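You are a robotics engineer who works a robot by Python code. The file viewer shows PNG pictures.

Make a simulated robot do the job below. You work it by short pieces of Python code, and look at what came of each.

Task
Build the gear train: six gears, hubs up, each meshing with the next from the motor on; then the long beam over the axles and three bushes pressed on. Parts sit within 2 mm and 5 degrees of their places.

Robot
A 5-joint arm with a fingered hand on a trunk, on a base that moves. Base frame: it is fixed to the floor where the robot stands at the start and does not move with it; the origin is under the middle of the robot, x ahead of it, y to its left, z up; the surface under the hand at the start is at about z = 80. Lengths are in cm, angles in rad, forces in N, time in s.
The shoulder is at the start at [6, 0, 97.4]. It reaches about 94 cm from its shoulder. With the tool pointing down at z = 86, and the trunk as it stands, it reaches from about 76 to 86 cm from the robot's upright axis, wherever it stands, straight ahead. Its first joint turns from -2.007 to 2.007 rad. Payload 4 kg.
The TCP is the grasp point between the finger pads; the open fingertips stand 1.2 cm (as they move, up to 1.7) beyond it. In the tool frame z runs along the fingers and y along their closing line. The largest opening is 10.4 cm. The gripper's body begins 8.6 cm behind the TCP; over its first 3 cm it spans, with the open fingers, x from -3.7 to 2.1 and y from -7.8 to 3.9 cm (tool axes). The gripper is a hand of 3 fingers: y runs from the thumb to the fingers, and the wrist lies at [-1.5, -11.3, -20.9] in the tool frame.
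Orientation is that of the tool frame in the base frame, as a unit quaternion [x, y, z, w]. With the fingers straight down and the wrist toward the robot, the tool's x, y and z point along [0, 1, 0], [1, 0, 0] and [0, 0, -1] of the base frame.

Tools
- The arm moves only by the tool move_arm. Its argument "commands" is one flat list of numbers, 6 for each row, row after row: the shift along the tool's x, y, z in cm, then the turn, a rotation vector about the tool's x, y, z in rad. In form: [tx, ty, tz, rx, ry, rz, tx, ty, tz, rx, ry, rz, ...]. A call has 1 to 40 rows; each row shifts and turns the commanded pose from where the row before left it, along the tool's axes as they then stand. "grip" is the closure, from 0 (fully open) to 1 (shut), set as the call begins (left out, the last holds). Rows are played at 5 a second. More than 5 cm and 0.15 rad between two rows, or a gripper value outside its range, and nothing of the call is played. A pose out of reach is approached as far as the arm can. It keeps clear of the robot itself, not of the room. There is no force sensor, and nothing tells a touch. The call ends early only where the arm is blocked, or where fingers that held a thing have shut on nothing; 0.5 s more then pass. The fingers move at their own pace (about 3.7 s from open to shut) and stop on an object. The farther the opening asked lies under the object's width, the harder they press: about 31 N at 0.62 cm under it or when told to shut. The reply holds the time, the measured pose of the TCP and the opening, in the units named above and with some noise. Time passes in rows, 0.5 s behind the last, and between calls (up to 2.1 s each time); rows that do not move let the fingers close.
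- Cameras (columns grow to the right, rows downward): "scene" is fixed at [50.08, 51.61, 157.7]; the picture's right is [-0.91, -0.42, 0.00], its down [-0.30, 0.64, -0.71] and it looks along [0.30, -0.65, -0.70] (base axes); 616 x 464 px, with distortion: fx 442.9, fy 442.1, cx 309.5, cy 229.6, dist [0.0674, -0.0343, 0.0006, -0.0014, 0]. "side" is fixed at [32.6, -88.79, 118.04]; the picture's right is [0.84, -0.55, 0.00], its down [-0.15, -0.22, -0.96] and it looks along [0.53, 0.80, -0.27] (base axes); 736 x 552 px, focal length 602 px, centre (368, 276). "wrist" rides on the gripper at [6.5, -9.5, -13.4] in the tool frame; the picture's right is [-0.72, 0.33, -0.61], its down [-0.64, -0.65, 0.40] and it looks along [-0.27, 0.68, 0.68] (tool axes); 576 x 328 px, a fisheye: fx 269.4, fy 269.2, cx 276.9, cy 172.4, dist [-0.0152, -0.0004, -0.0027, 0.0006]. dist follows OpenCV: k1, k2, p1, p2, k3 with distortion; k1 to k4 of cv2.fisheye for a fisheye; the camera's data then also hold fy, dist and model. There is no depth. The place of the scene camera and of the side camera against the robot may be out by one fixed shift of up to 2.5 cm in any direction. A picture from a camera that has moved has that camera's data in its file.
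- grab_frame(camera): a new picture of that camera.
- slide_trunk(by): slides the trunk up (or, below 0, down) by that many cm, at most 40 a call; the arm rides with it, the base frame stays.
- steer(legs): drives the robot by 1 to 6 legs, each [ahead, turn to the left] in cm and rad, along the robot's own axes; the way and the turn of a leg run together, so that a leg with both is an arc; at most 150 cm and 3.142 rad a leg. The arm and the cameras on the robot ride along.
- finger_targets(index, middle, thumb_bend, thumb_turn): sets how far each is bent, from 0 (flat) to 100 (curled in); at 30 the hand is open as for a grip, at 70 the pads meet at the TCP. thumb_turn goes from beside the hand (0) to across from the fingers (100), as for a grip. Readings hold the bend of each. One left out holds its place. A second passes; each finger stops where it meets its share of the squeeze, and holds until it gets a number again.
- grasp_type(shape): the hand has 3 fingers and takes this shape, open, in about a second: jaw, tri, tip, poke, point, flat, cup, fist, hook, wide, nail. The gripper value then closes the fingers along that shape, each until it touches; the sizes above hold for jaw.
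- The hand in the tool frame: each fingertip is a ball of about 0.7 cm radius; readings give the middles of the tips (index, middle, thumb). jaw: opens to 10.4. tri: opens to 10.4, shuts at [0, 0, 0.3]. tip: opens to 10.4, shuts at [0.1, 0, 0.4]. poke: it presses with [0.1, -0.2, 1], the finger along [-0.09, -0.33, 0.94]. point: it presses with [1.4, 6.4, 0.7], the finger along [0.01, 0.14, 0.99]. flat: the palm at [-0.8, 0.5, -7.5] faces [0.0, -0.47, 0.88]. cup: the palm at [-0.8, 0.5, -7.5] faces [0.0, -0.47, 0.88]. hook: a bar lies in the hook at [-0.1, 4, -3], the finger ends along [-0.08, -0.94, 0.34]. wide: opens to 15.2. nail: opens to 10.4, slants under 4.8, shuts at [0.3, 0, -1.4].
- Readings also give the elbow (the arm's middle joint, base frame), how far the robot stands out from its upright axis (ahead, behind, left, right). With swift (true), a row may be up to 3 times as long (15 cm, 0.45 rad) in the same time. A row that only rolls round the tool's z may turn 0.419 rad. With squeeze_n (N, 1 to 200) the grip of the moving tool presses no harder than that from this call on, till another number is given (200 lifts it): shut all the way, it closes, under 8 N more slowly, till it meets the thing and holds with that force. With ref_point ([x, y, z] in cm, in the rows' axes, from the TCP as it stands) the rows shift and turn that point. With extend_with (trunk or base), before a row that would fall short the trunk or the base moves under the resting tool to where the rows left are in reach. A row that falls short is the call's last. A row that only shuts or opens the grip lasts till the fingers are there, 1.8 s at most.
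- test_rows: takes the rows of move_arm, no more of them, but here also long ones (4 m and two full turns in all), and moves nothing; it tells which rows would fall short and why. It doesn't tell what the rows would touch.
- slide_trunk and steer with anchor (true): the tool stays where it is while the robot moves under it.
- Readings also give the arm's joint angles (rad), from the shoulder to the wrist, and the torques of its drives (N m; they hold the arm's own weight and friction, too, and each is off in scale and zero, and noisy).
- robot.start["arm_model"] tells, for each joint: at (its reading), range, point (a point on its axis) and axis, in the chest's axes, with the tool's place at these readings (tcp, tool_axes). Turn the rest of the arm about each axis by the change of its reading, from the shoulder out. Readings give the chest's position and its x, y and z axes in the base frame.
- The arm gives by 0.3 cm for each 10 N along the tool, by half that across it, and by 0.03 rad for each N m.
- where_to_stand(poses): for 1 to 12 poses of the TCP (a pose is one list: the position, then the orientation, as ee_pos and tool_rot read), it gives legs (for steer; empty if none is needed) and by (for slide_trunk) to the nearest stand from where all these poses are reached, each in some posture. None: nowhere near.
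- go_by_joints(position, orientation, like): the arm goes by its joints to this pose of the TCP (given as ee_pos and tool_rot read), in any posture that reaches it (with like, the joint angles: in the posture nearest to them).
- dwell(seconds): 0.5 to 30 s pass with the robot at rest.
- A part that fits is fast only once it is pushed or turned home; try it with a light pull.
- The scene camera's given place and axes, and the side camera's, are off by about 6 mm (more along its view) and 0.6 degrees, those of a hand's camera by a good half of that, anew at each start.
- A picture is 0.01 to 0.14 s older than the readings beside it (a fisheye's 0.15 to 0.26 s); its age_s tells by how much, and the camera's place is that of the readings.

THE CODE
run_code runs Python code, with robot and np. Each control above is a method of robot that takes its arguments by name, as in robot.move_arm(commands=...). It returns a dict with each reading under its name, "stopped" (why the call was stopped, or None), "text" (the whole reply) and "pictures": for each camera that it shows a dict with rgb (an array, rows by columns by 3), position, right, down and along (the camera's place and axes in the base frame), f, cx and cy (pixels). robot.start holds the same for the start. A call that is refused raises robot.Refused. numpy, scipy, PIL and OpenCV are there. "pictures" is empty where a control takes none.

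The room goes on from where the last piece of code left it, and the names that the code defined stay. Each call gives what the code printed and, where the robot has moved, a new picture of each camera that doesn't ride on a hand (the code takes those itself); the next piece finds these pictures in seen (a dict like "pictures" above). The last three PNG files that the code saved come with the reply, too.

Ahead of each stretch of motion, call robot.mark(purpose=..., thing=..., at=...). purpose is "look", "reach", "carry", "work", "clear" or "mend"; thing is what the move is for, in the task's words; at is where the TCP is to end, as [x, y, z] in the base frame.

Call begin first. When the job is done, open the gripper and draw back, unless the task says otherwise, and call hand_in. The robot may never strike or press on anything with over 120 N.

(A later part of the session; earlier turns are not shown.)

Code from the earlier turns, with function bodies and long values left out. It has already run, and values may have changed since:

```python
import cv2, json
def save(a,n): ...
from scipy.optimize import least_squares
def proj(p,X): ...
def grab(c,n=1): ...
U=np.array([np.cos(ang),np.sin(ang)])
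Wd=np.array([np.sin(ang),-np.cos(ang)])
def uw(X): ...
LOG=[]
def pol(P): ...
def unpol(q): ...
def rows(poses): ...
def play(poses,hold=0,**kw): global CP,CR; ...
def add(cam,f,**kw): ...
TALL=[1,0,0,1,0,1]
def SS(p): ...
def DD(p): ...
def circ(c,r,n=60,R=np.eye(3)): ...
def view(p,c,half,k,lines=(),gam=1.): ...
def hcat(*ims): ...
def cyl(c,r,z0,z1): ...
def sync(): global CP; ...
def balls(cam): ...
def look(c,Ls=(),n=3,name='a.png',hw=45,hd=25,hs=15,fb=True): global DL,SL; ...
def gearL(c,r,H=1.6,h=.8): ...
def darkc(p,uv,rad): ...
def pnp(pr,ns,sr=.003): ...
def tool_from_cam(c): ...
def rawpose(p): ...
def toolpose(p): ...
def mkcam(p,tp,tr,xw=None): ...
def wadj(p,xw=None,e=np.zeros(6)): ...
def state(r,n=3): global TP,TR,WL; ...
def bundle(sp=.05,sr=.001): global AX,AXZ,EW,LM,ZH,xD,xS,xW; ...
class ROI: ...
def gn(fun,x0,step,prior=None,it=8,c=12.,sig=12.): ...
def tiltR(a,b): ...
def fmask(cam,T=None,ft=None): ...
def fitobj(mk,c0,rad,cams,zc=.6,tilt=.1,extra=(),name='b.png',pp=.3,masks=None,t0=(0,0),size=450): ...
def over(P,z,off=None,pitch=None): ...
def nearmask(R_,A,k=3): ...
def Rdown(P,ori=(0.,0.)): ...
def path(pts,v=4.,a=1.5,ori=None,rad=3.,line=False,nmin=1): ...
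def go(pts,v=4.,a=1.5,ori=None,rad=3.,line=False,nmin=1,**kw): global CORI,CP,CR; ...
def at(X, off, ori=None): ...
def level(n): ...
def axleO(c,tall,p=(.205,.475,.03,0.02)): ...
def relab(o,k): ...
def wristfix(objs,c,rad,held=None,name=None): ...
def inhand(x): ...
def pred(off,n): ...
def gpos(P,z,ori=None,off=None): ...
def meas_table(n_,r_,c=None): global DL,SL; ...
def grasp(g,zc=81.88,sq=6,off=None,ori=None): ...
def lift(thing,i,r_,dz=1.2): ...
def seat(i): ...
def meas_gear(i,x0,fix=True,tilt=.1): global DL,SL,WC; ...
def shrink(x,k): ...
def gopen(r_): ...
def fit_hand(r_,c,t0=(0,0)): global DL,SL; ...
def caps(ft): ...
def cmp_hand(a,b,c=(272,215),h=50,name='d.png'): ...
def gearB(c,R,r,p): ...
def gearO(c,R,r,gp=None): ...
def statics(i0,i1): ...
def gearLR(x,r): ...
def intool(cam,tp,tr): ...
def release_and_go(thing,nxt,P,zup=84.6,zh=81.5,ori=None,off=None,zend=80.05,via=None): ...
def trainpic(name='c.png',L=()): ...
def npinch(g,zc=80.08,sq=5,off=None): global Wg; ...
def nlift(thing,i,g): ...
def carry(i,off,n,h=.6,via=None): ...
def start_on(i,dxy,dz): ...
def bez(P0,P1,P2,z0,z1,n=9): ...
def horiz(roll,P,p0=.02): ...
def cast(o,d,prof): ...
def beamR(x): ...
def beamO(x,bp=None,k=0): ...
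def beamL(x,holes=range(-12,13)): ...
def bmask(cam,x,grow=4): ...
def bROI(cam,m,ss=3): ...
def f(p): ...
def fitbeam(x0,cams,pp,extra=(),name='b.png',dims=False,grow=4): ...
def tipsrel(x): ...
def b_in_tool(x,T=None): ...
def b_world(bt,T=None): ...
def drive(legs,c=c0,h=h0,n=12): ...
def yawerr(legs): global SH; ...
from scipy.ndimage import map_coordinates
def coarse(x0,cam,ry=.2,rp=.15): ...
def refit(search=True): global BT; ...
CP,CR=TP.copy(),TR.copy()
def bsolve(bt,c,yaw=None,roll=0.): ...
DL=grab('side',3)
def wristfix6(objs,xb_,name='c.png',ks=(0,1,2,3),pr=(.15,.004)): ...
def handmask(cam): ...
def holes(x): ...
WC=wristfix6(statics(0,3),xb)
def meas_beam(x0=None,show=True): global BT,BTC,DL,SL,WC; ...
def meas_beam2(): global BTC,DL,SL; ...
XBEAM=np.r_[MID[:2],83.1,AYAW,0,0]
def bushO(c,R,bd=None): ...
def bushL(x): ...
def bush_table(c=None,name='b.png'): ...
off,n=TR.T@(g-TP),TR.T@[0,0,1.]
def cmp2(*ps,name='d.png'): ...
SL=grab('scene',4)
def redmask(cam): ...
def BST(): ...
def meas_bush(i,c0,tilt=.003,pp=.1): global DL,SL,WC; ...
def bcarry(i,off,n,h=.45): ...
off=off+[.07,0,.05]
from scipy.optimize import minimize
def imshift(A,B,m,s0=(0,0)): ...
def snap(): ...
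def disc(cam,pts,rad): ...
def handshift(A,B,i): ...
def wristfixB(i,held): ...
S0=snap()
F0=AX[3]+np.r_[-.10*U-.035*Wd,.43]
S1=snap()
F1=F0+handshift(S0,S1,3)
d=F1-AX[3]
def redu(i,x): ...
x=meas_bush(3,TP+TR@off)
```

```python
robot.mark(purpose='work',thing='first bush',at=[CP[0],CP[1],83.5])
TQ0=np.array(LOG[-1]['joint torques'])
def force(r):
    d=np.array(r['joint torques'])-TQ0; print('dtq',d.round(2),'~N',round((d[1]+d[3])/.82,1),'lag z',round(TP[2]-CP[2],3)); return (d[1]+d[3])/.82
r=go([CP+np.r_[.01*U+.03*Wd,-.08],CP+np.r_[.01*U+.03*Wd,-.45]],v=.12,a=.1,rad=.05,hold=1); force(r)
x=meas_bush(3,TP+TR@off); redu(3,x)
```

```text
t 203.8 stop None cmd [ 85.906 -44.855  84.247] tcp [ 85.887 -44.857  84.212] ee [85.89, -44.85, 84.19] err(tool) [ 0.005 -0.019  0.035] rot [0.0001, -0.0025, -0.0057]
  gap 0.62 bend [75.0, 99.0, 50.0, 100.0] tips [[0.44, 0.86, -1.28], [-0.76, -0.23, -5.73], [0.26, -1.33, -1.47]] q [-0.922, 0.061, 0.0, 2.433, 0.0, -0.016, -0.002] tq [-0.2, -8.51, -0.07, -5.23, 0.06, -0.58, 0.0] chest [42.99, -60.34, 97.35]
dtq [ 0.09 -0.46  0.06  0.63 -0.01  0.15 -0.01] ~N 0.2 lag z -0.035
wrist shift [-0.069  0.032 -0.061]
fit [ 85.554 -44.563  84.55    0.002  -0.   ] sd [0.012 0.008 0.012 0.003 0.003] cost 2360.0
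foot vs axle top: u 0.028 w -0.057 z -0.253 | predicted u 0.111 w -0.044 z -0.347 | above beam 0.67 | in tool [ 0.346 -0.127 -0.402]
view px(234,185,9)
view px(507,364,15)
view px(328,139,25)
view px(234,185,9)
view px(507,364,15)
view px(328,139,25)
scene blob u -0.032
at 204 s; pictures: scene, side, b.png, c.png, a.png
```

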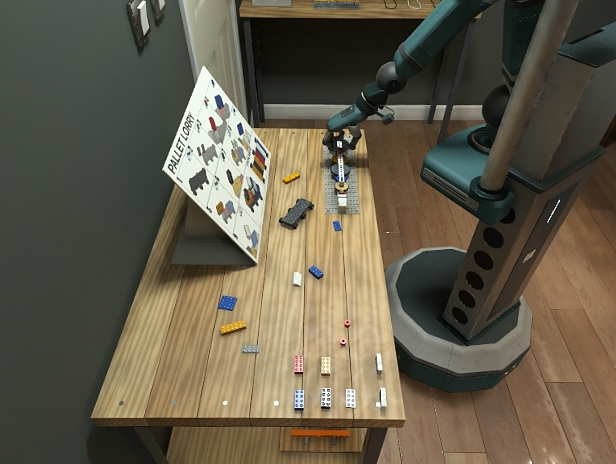

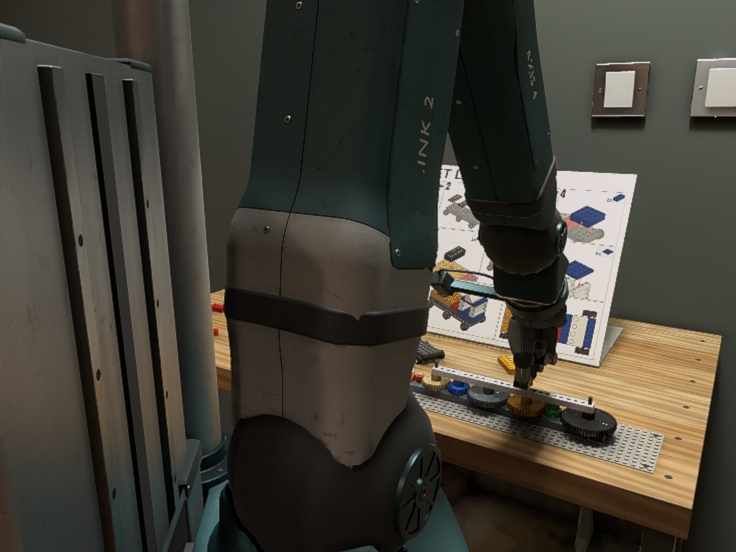

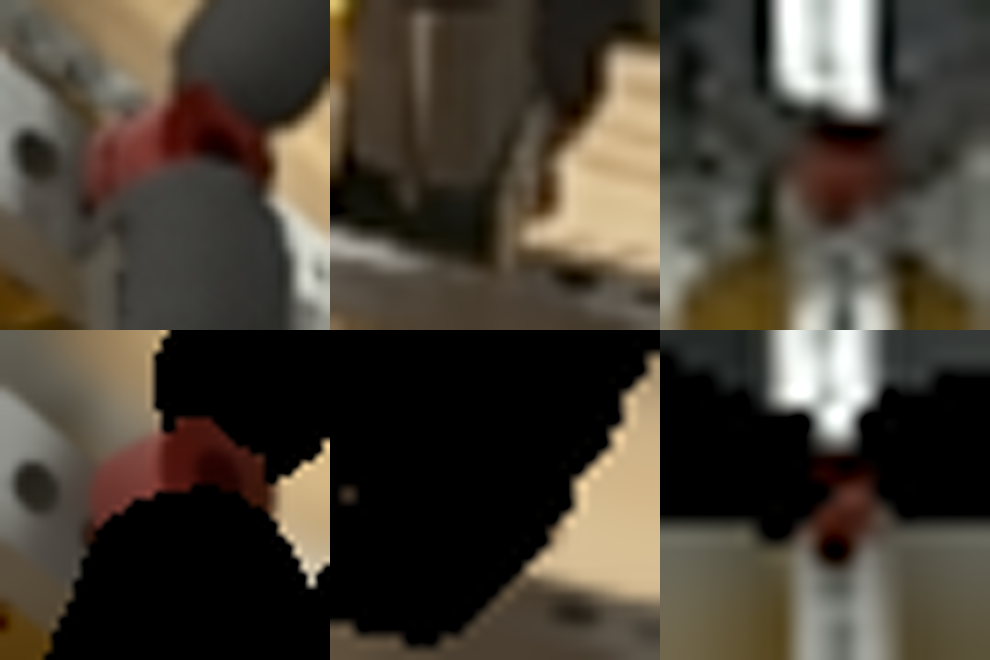

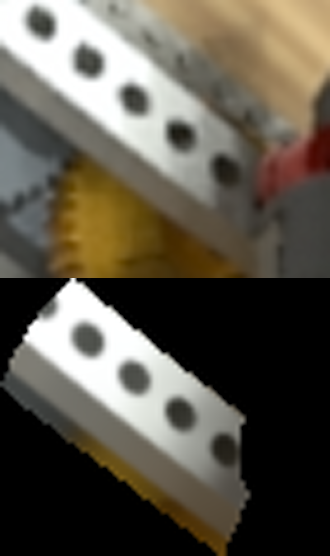

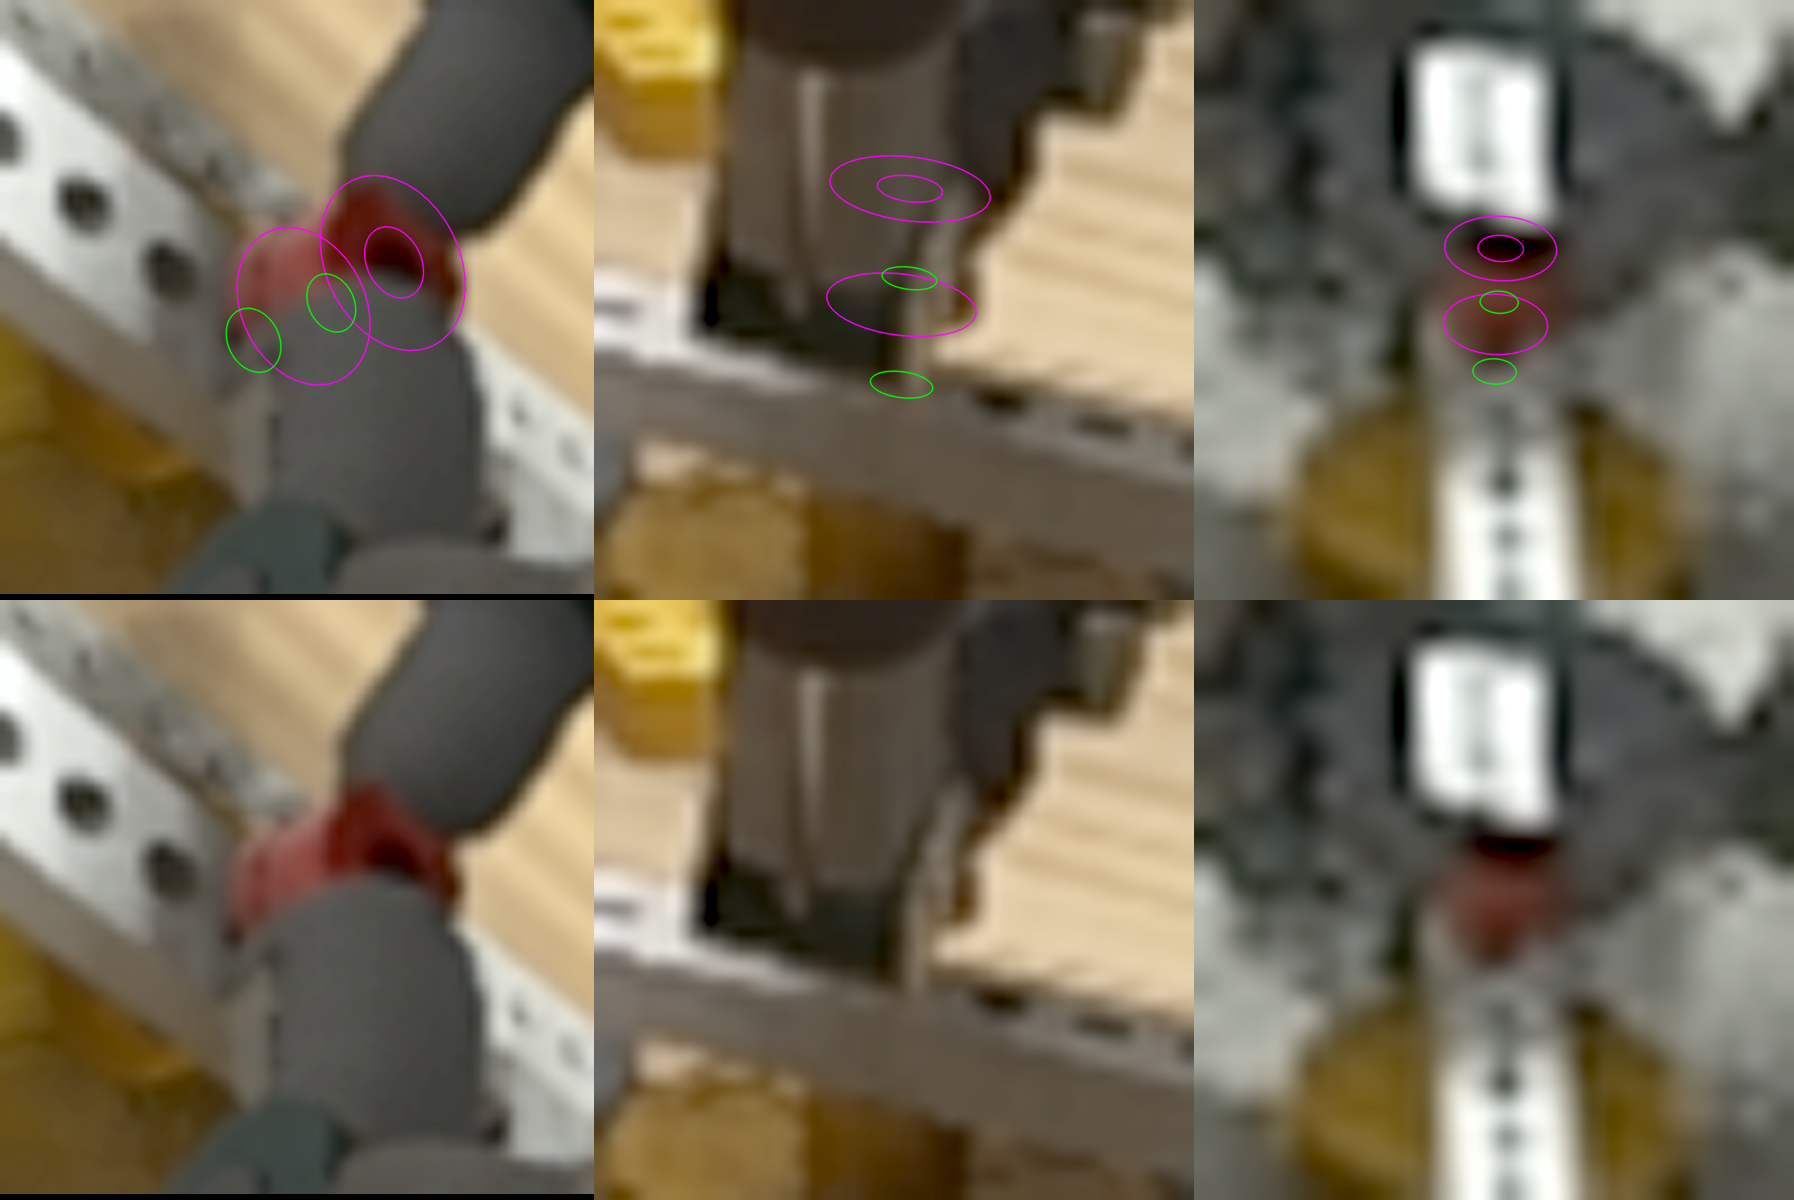

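```python
Wp=WL
r=go([CP+np.r_[-.02*U+.04*Wd,-.75]],v=.15,a=.1,hold=1,grip=1.0,squeeze_n=15); force(r)
x=meas_bush(3,TP+TR@off); redu(3,x)
```

```text
t 205.5 stop None cmd [ 85.904 -44.899  83.497] tcp [ 85.887 -44.943  83.616] ee [85.87, -44.97, 83.58] err(tool) [-0.033 -0.031 -0.12 ] rot [-0.0013, -0.0025, -0.0056]
  gap 0.55 bend [75.0, 100.0, 50.0, 100.0] tips [[0.68, 0.93, -1.24], [-0.8, -0.19, -5.93], [0.3, -1.18, -1.47]] q [-0.92, 0.077, 0.0, 2.438, 0.0, -0.038, -0.002] tq [-0.77, -6.08, -0.23, -2.95, 0.05, 0.24, -0.01] chest [42.99, -60.35, 97.35]
dtq [-0.48  1.97 -0.1   2.91 -0.02  0.97 -0.02] ~N 6.0 lag z 0.119
wrist shift [-0.032  0.055 -0.035]
fit [ 85.517 -44.597  83.952   0.001   0.001] sd [0.012 0.009 0.013 0.003 0.003] cost 2280.9
foot vs axle top: u -0.020 w -0.043 z -0.850 | predicted u 0.118 w 0.029 z -0.916 | above beam 0.072 | in tool [ 0.403 -0.183 -0.375]
view px(233,186,9)
view px(507,369,15)
view px(328,141,25)
view px(233,186,9)
view px(507,369,15)
view px(328,141,25)
scene blob u -0.044
at 206 s; pictures: scene, side, b.png, c.png, a.png
```

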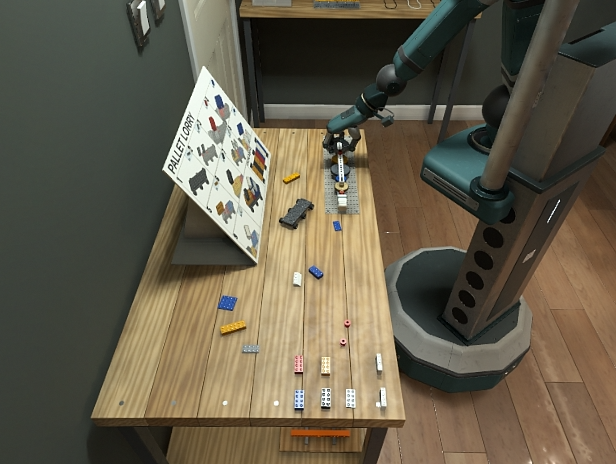

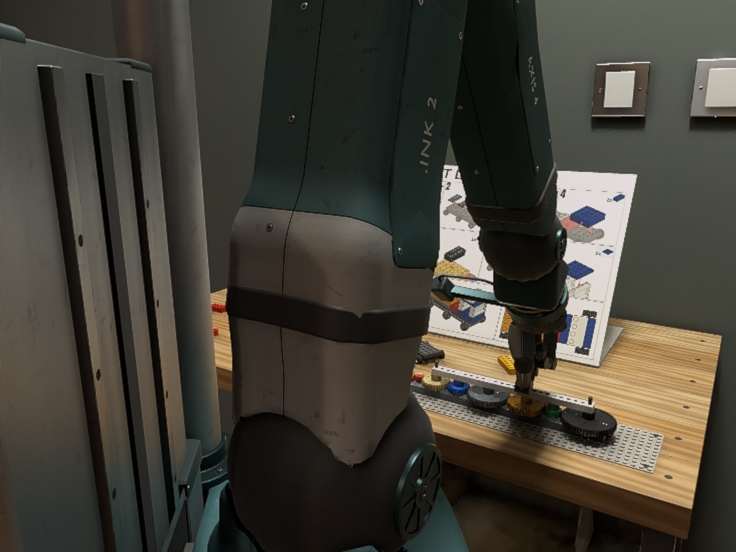

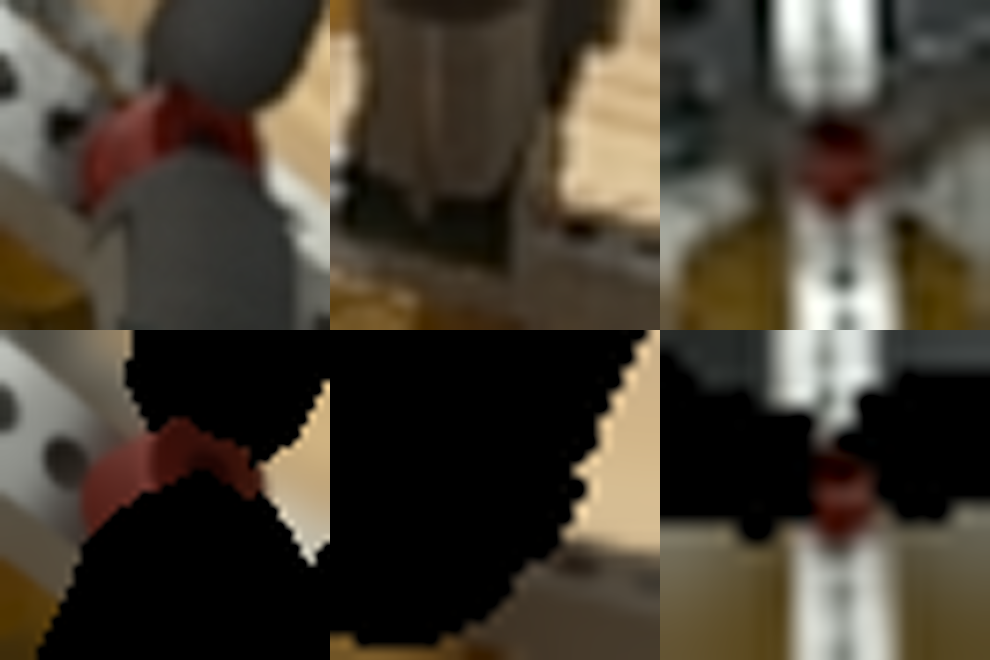

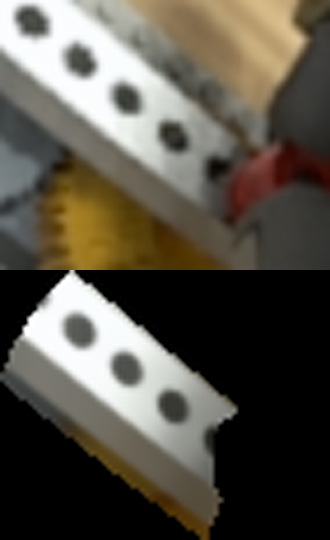

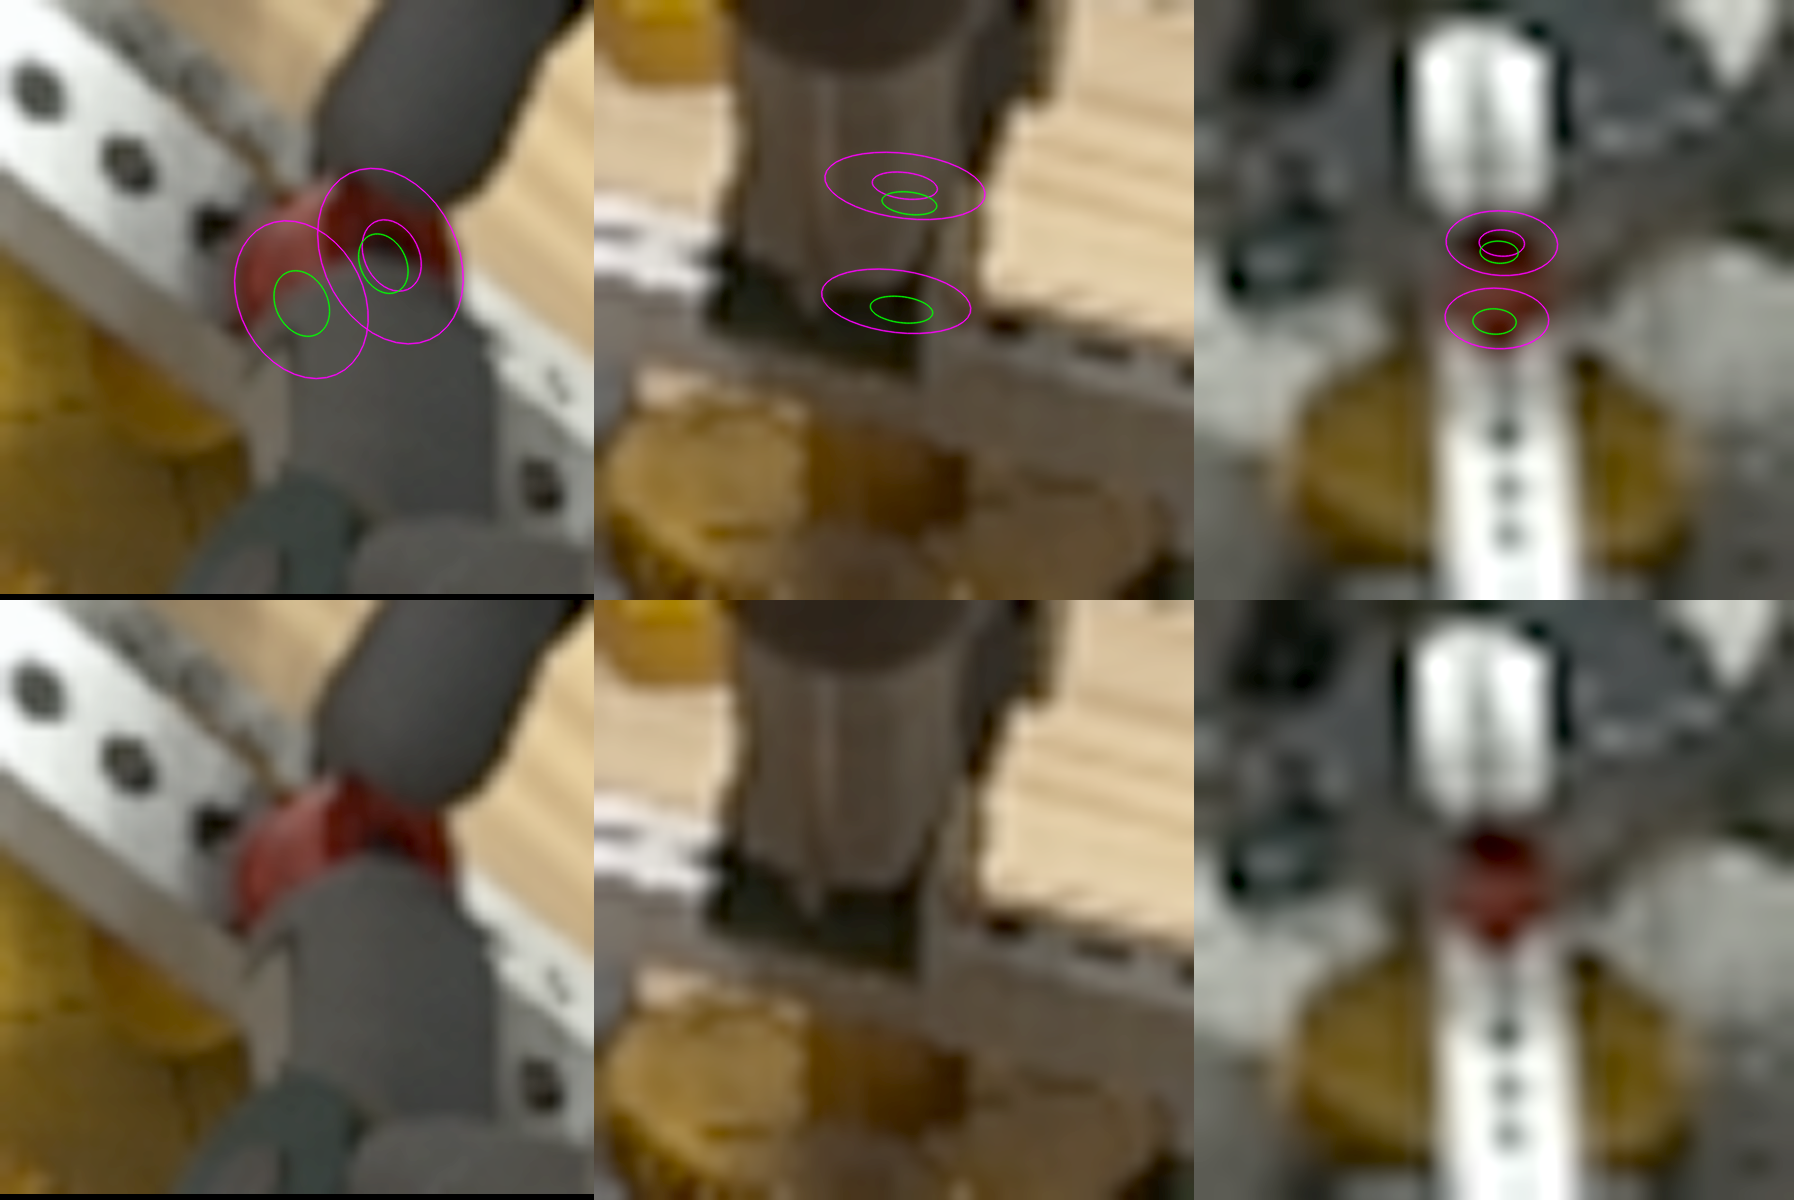

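```python
r=go([CP+[0,0,-.32]],v=.12,a=.1,hold=1,grip=1.0,squeeze_n=12); force(r)
x=meas_bush(3,np.r_[AX[3][:2],83.9]); Wpress=WL
```

```text
t 206.7 stop None cmd [ 85.904 -44.899  83.177] tcp [ 85.957 -44.888  83.545] ee [85.97, -44.94, 83.57] err(tool) [-0.011  0.06  -0.367] rot [-0.0025, -0.0027, -0.0058]
  gap 0.64 bend [75.0, 100.0, 50.0, 100.0] tips [[0.29, 0.87, -1.46], [-0.8, -0.19, -5.93], [0.5, -1.29, -1.55]] q [-0.922, 0.084, 0.0, 2.438, 0.0, -0.045, -0.002] tq [-1.5, -5.69, -0.03, -1.75, 0.04, 0.56, 0.06] chest [42.97, -60.37, 97.35]
dtq [-1.21  2.36  0.1   4.11 -0.03  1.29  0.05] ~N 7.9 lag z 0.368
wrist shift [-0.113  0.029 -0.102]
fit [ 85.555 -44.611  83.896   0.001   0.002] sd [0.009 0.006 0.009 0.003 0.003] cost 2549.0
foot vs axle top: u 0.008 w -0.014 z -0.907 | predicted u -0.091 w -0.074 z -1.005 | above beam 0.016 | in tool [ 0.343 -0.154 -0.457]
view px(235,186,9)
view px(507,369,15)
view px(327,141,25)
view px(235,186,9)
view px(507,369,15)
view px(327,141,25)
at 207 s; pictures: scene, side, b.png, c.png, a.png
```

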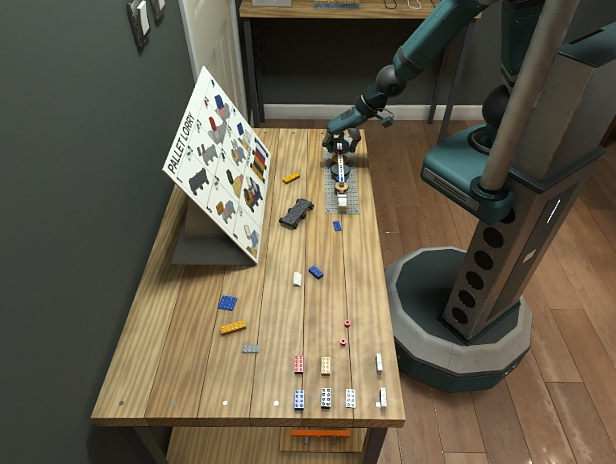

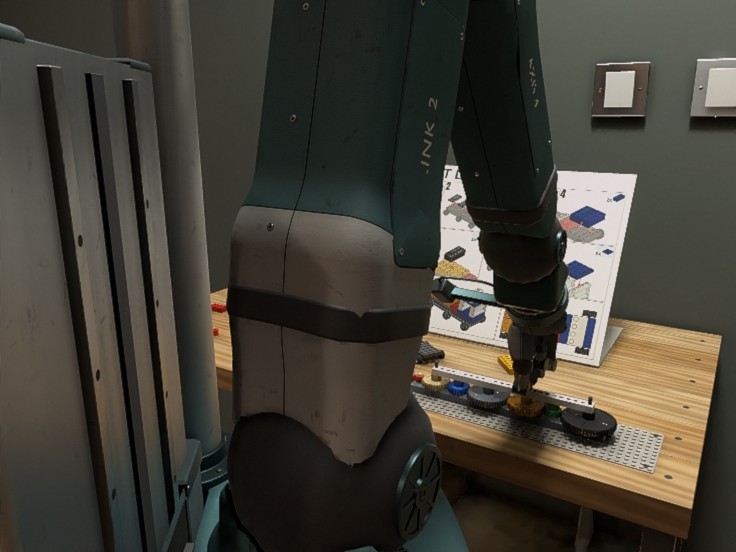

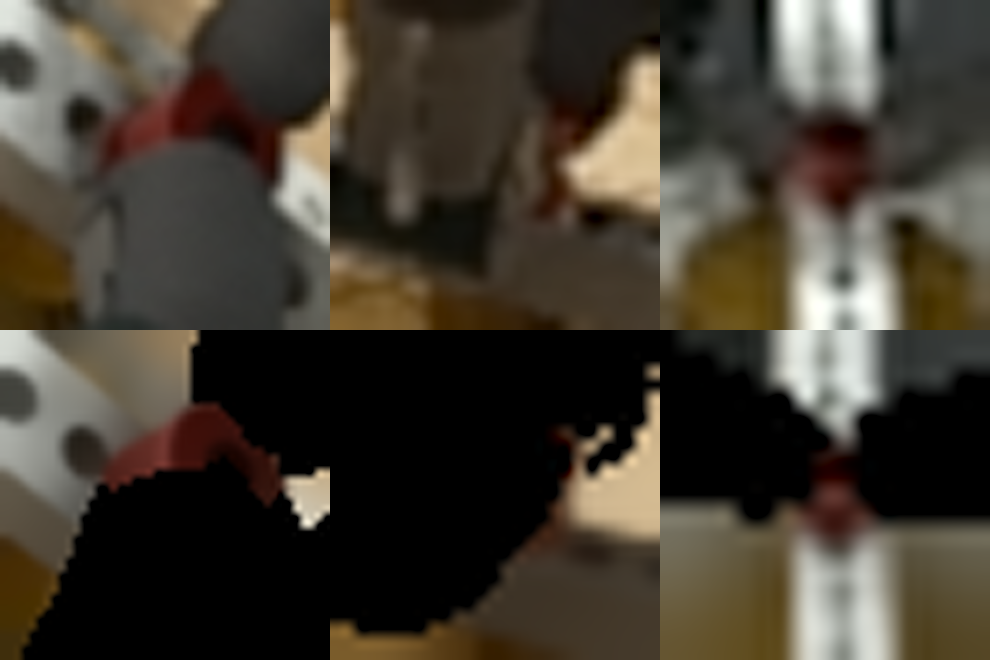

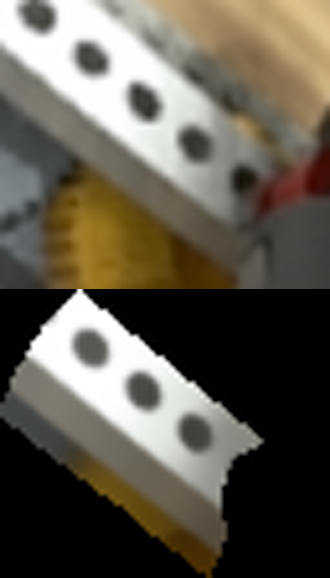

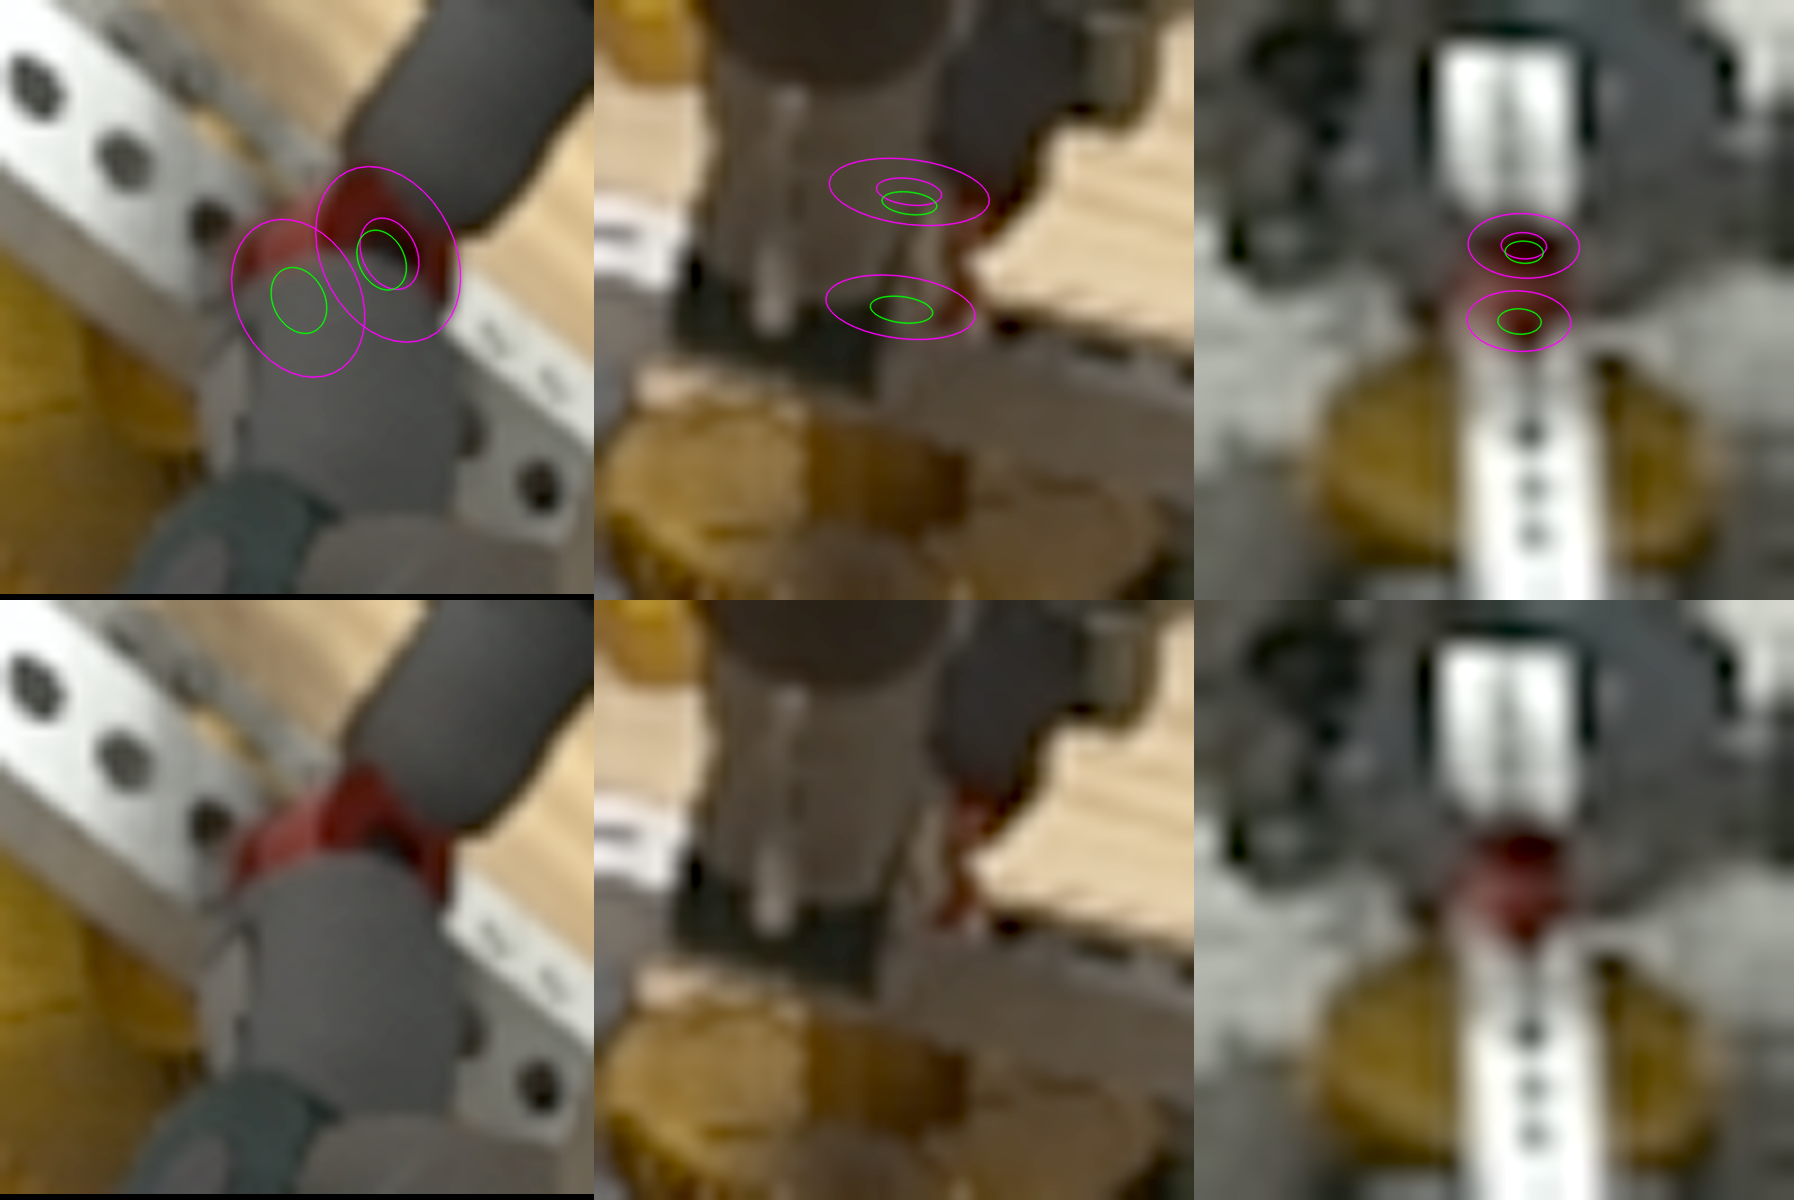

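```python
r=go([np.r_[CP[:2],83.82]],v=.15,a=.12,hold=1,grip=1.0,squeeze_n=6); force(r)
x=meas_bush(3,np.r_[AX[3][:2],84.0])
```

```text
t 208.2 stop None cmd [ 85.904 -44.899  83.82 ] tcp [ 85.994 -45.008  83.749] ee [86.02, -45.01, 83.73] err(tool) [-0.135  0.037  0.071] rot [0.001, -0.0044, -0.0054]
  gap 0.54 bend [74.0, 100.0, 50.0, 100.0] tips [[0.31, 0.88, -1.39], [-0.8, -0.19, -5.93], [0.37, -1.15, -1.48]] q [-0.918, 0.072, 0.0, 2.436, 0.0, -0.03, -0.005] tq [1.18, -8.83, -0.06, -4.7, 0.04, -0.22, -0.11] chest [43.01, -60.3, 97.34]
dtq [ 1.47 -0.78  0.07  1.16 -0.03  0.51 -0.12] ~N 0.5 lag z -0.071
wrist shift [-0.126  0.035 -0.112]
fit [ 85.577 -44.63   83.938   0.001   0.001] sd [0.009 0.006 0.012 0.003 0.003] cost 2184.0
foot vs axle top: u 0.020 w 0.013 z -0.864 | predicted u -0.100 w -0.084 z -0.914 | above beam 0.058 | in tool [ 0.43  -0.121 -0.304]
view px(232,185,9)
view px(507,369,15)
view px(327,141,25)
view px(232,185,9)
view px(507,369,15)
view px(327,141,25)
at 208 s; pictures: scene, side, b.png, c.png, a.png
```

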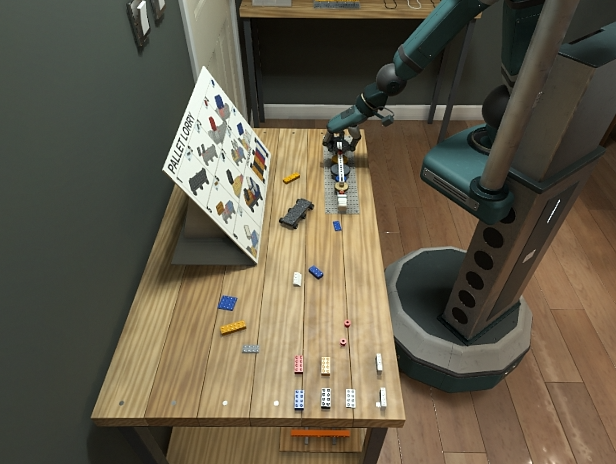

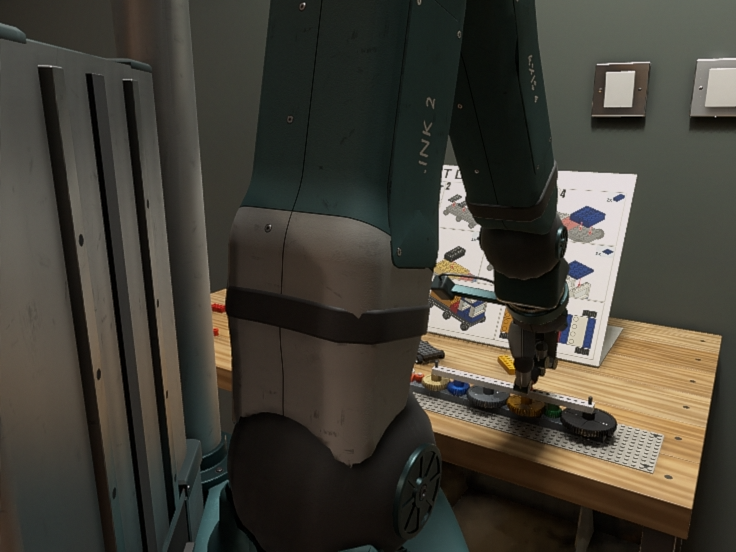

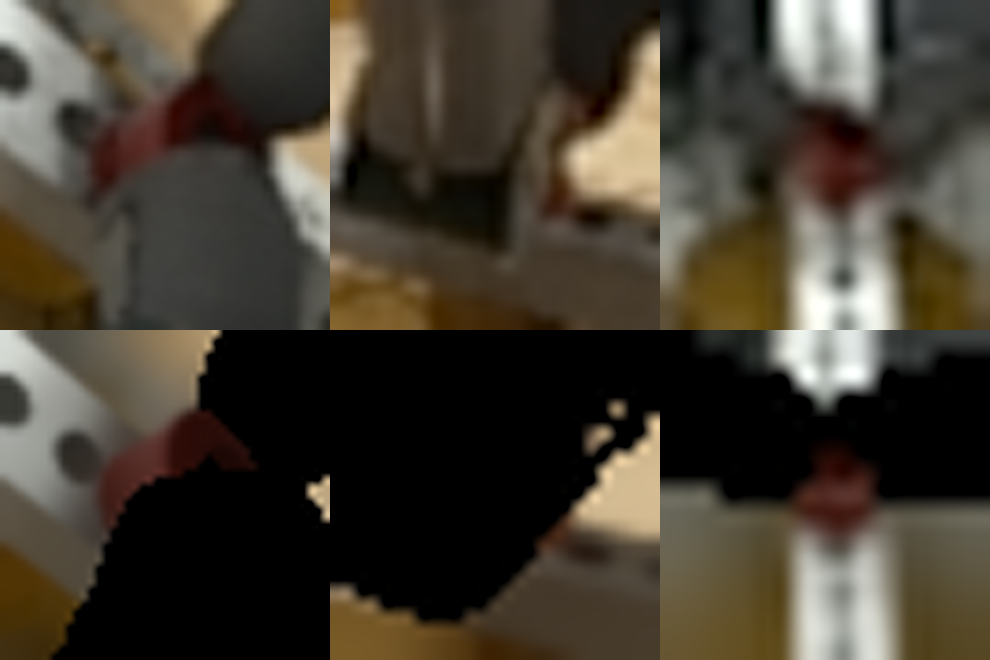

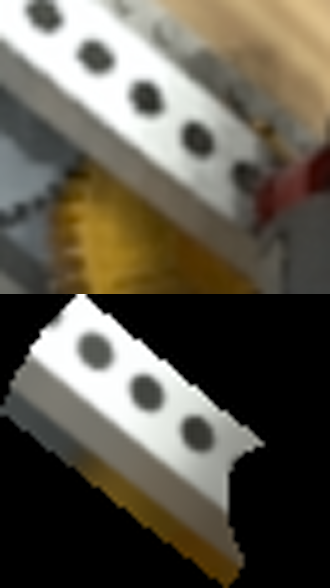

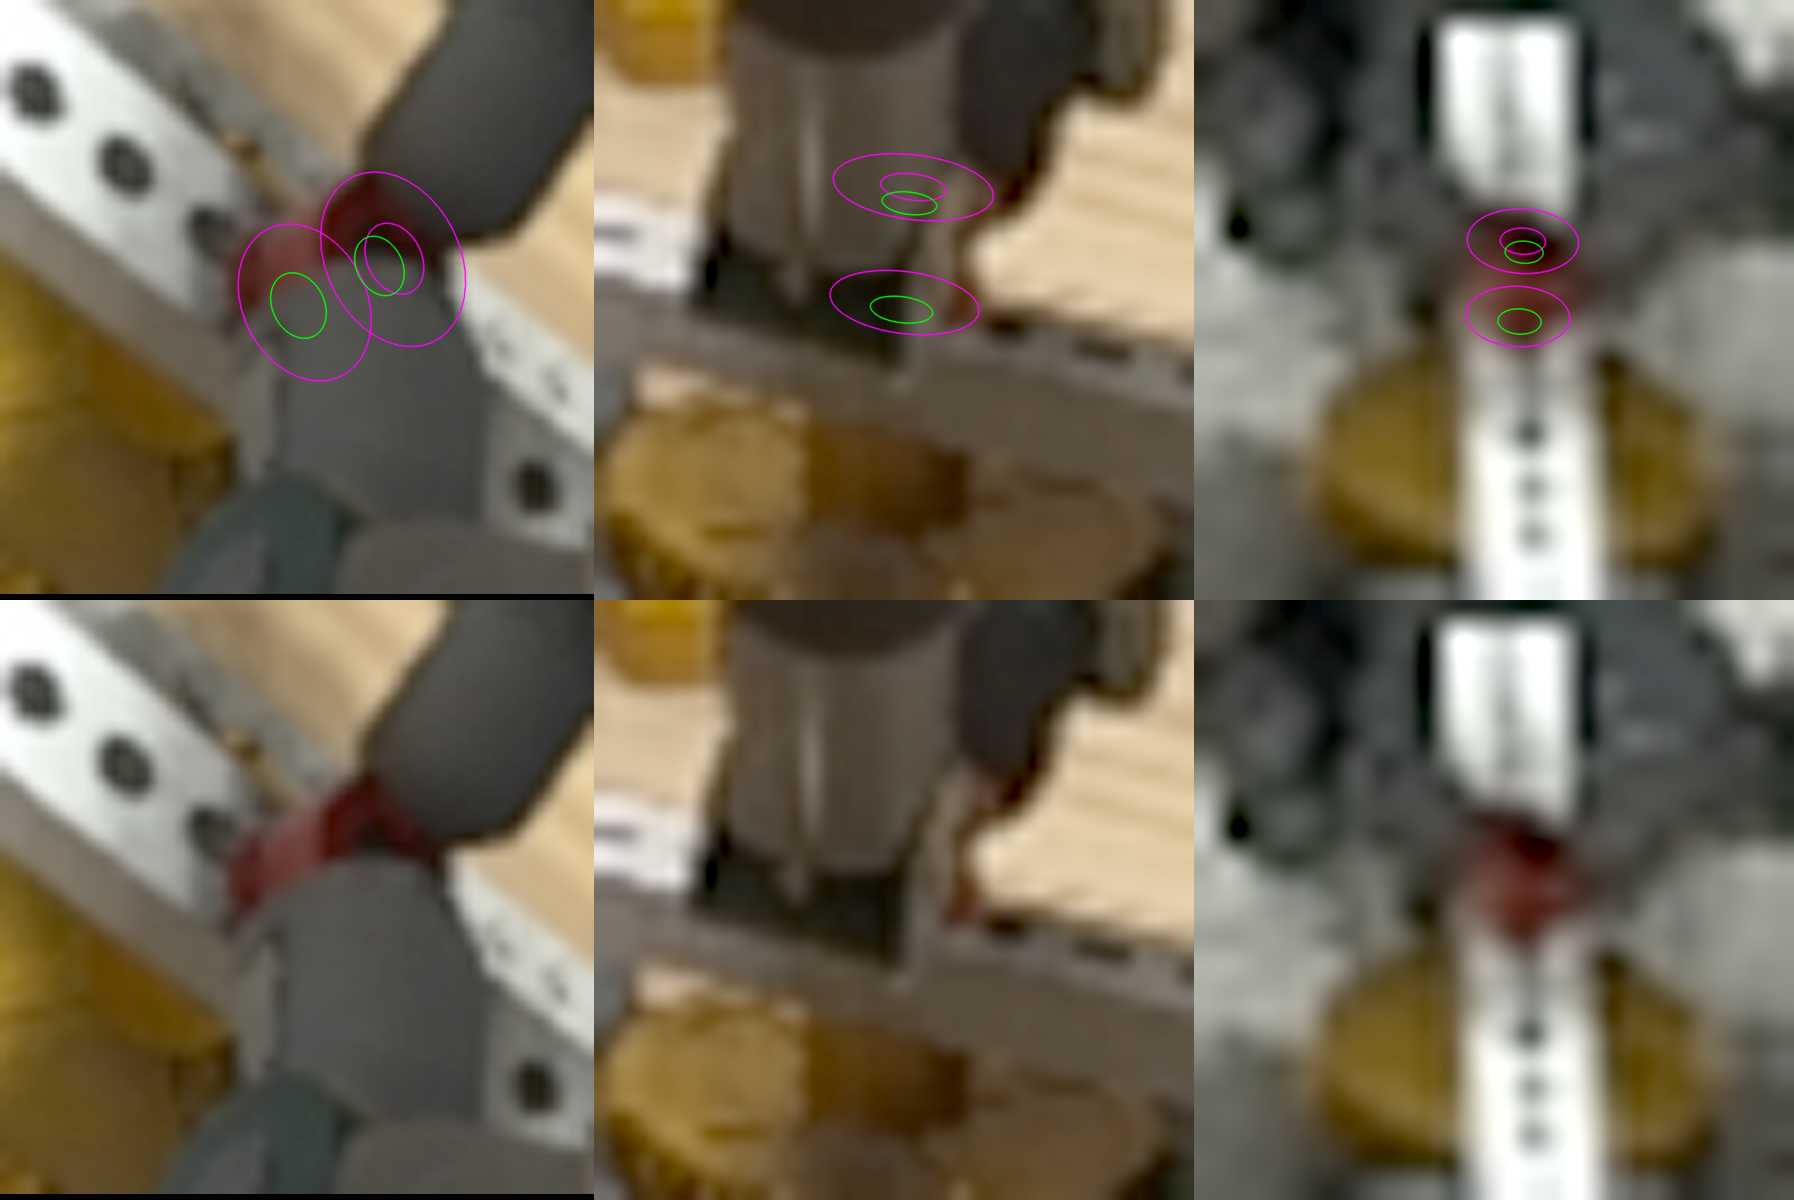

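```python
r=go([np.r_[CP[:2],84.04]],v=.12,a=.12,hold=1); force(r)
x=meas_bush(3,np.r_[AX[3][:2],84.05])
```

```text
t 209.1 stop None cmd [ 85.904 -44.899  84.04 ] tcp [ 85.942 -45.02   84.078] ee [85.95, -45.06, 84.09] err(tool) [-0.125 -0.014 -0.039] rot [0.0023, -0.0027, -0.0051]
  gap 0.51 bend [74.0, 100.0, 50.0, 100.0] tips [[0.31, 0.88, -1.39], [-0.8, -0.19, -5.93], [0.37, -1.15, -1.48]] q [-0.92, 0.066, 0.0, 2.435, 0.0, -0.021, -0.003] tq [-1.18, -9.6, -0.18, -5.11, 0.04, -0.62, 0.1] chest [43.02, -60.34, 97.34]
dtq [-0.89 -1.55 -0.05  0.75 -0.03  0.11  0.09] ~N -1.0 lag z 0.038
wrist shift [-0.184  0.002 -0.153]
fit [ 85.539 -44.63   83.962  -0.002   0.   ] sd [0.008 0.005 0.01  0.003 0.003] cost 2343.9
foot vs axle top: u -0.014 w -0.003 z -0.840 | predicted u -0.166 w -0.078 z -0.905 | above beam 0.082 | in tool [ 0.443 -0.042 -0.038]
view px(230,185,9)
view px(507,369,15)
view px(328,141,25)
view px(230,185,9)
view px(507,369,15)
view px(328,141,25)
at 209 s; pictures: scene, side, b.png, c.png, a.png
```

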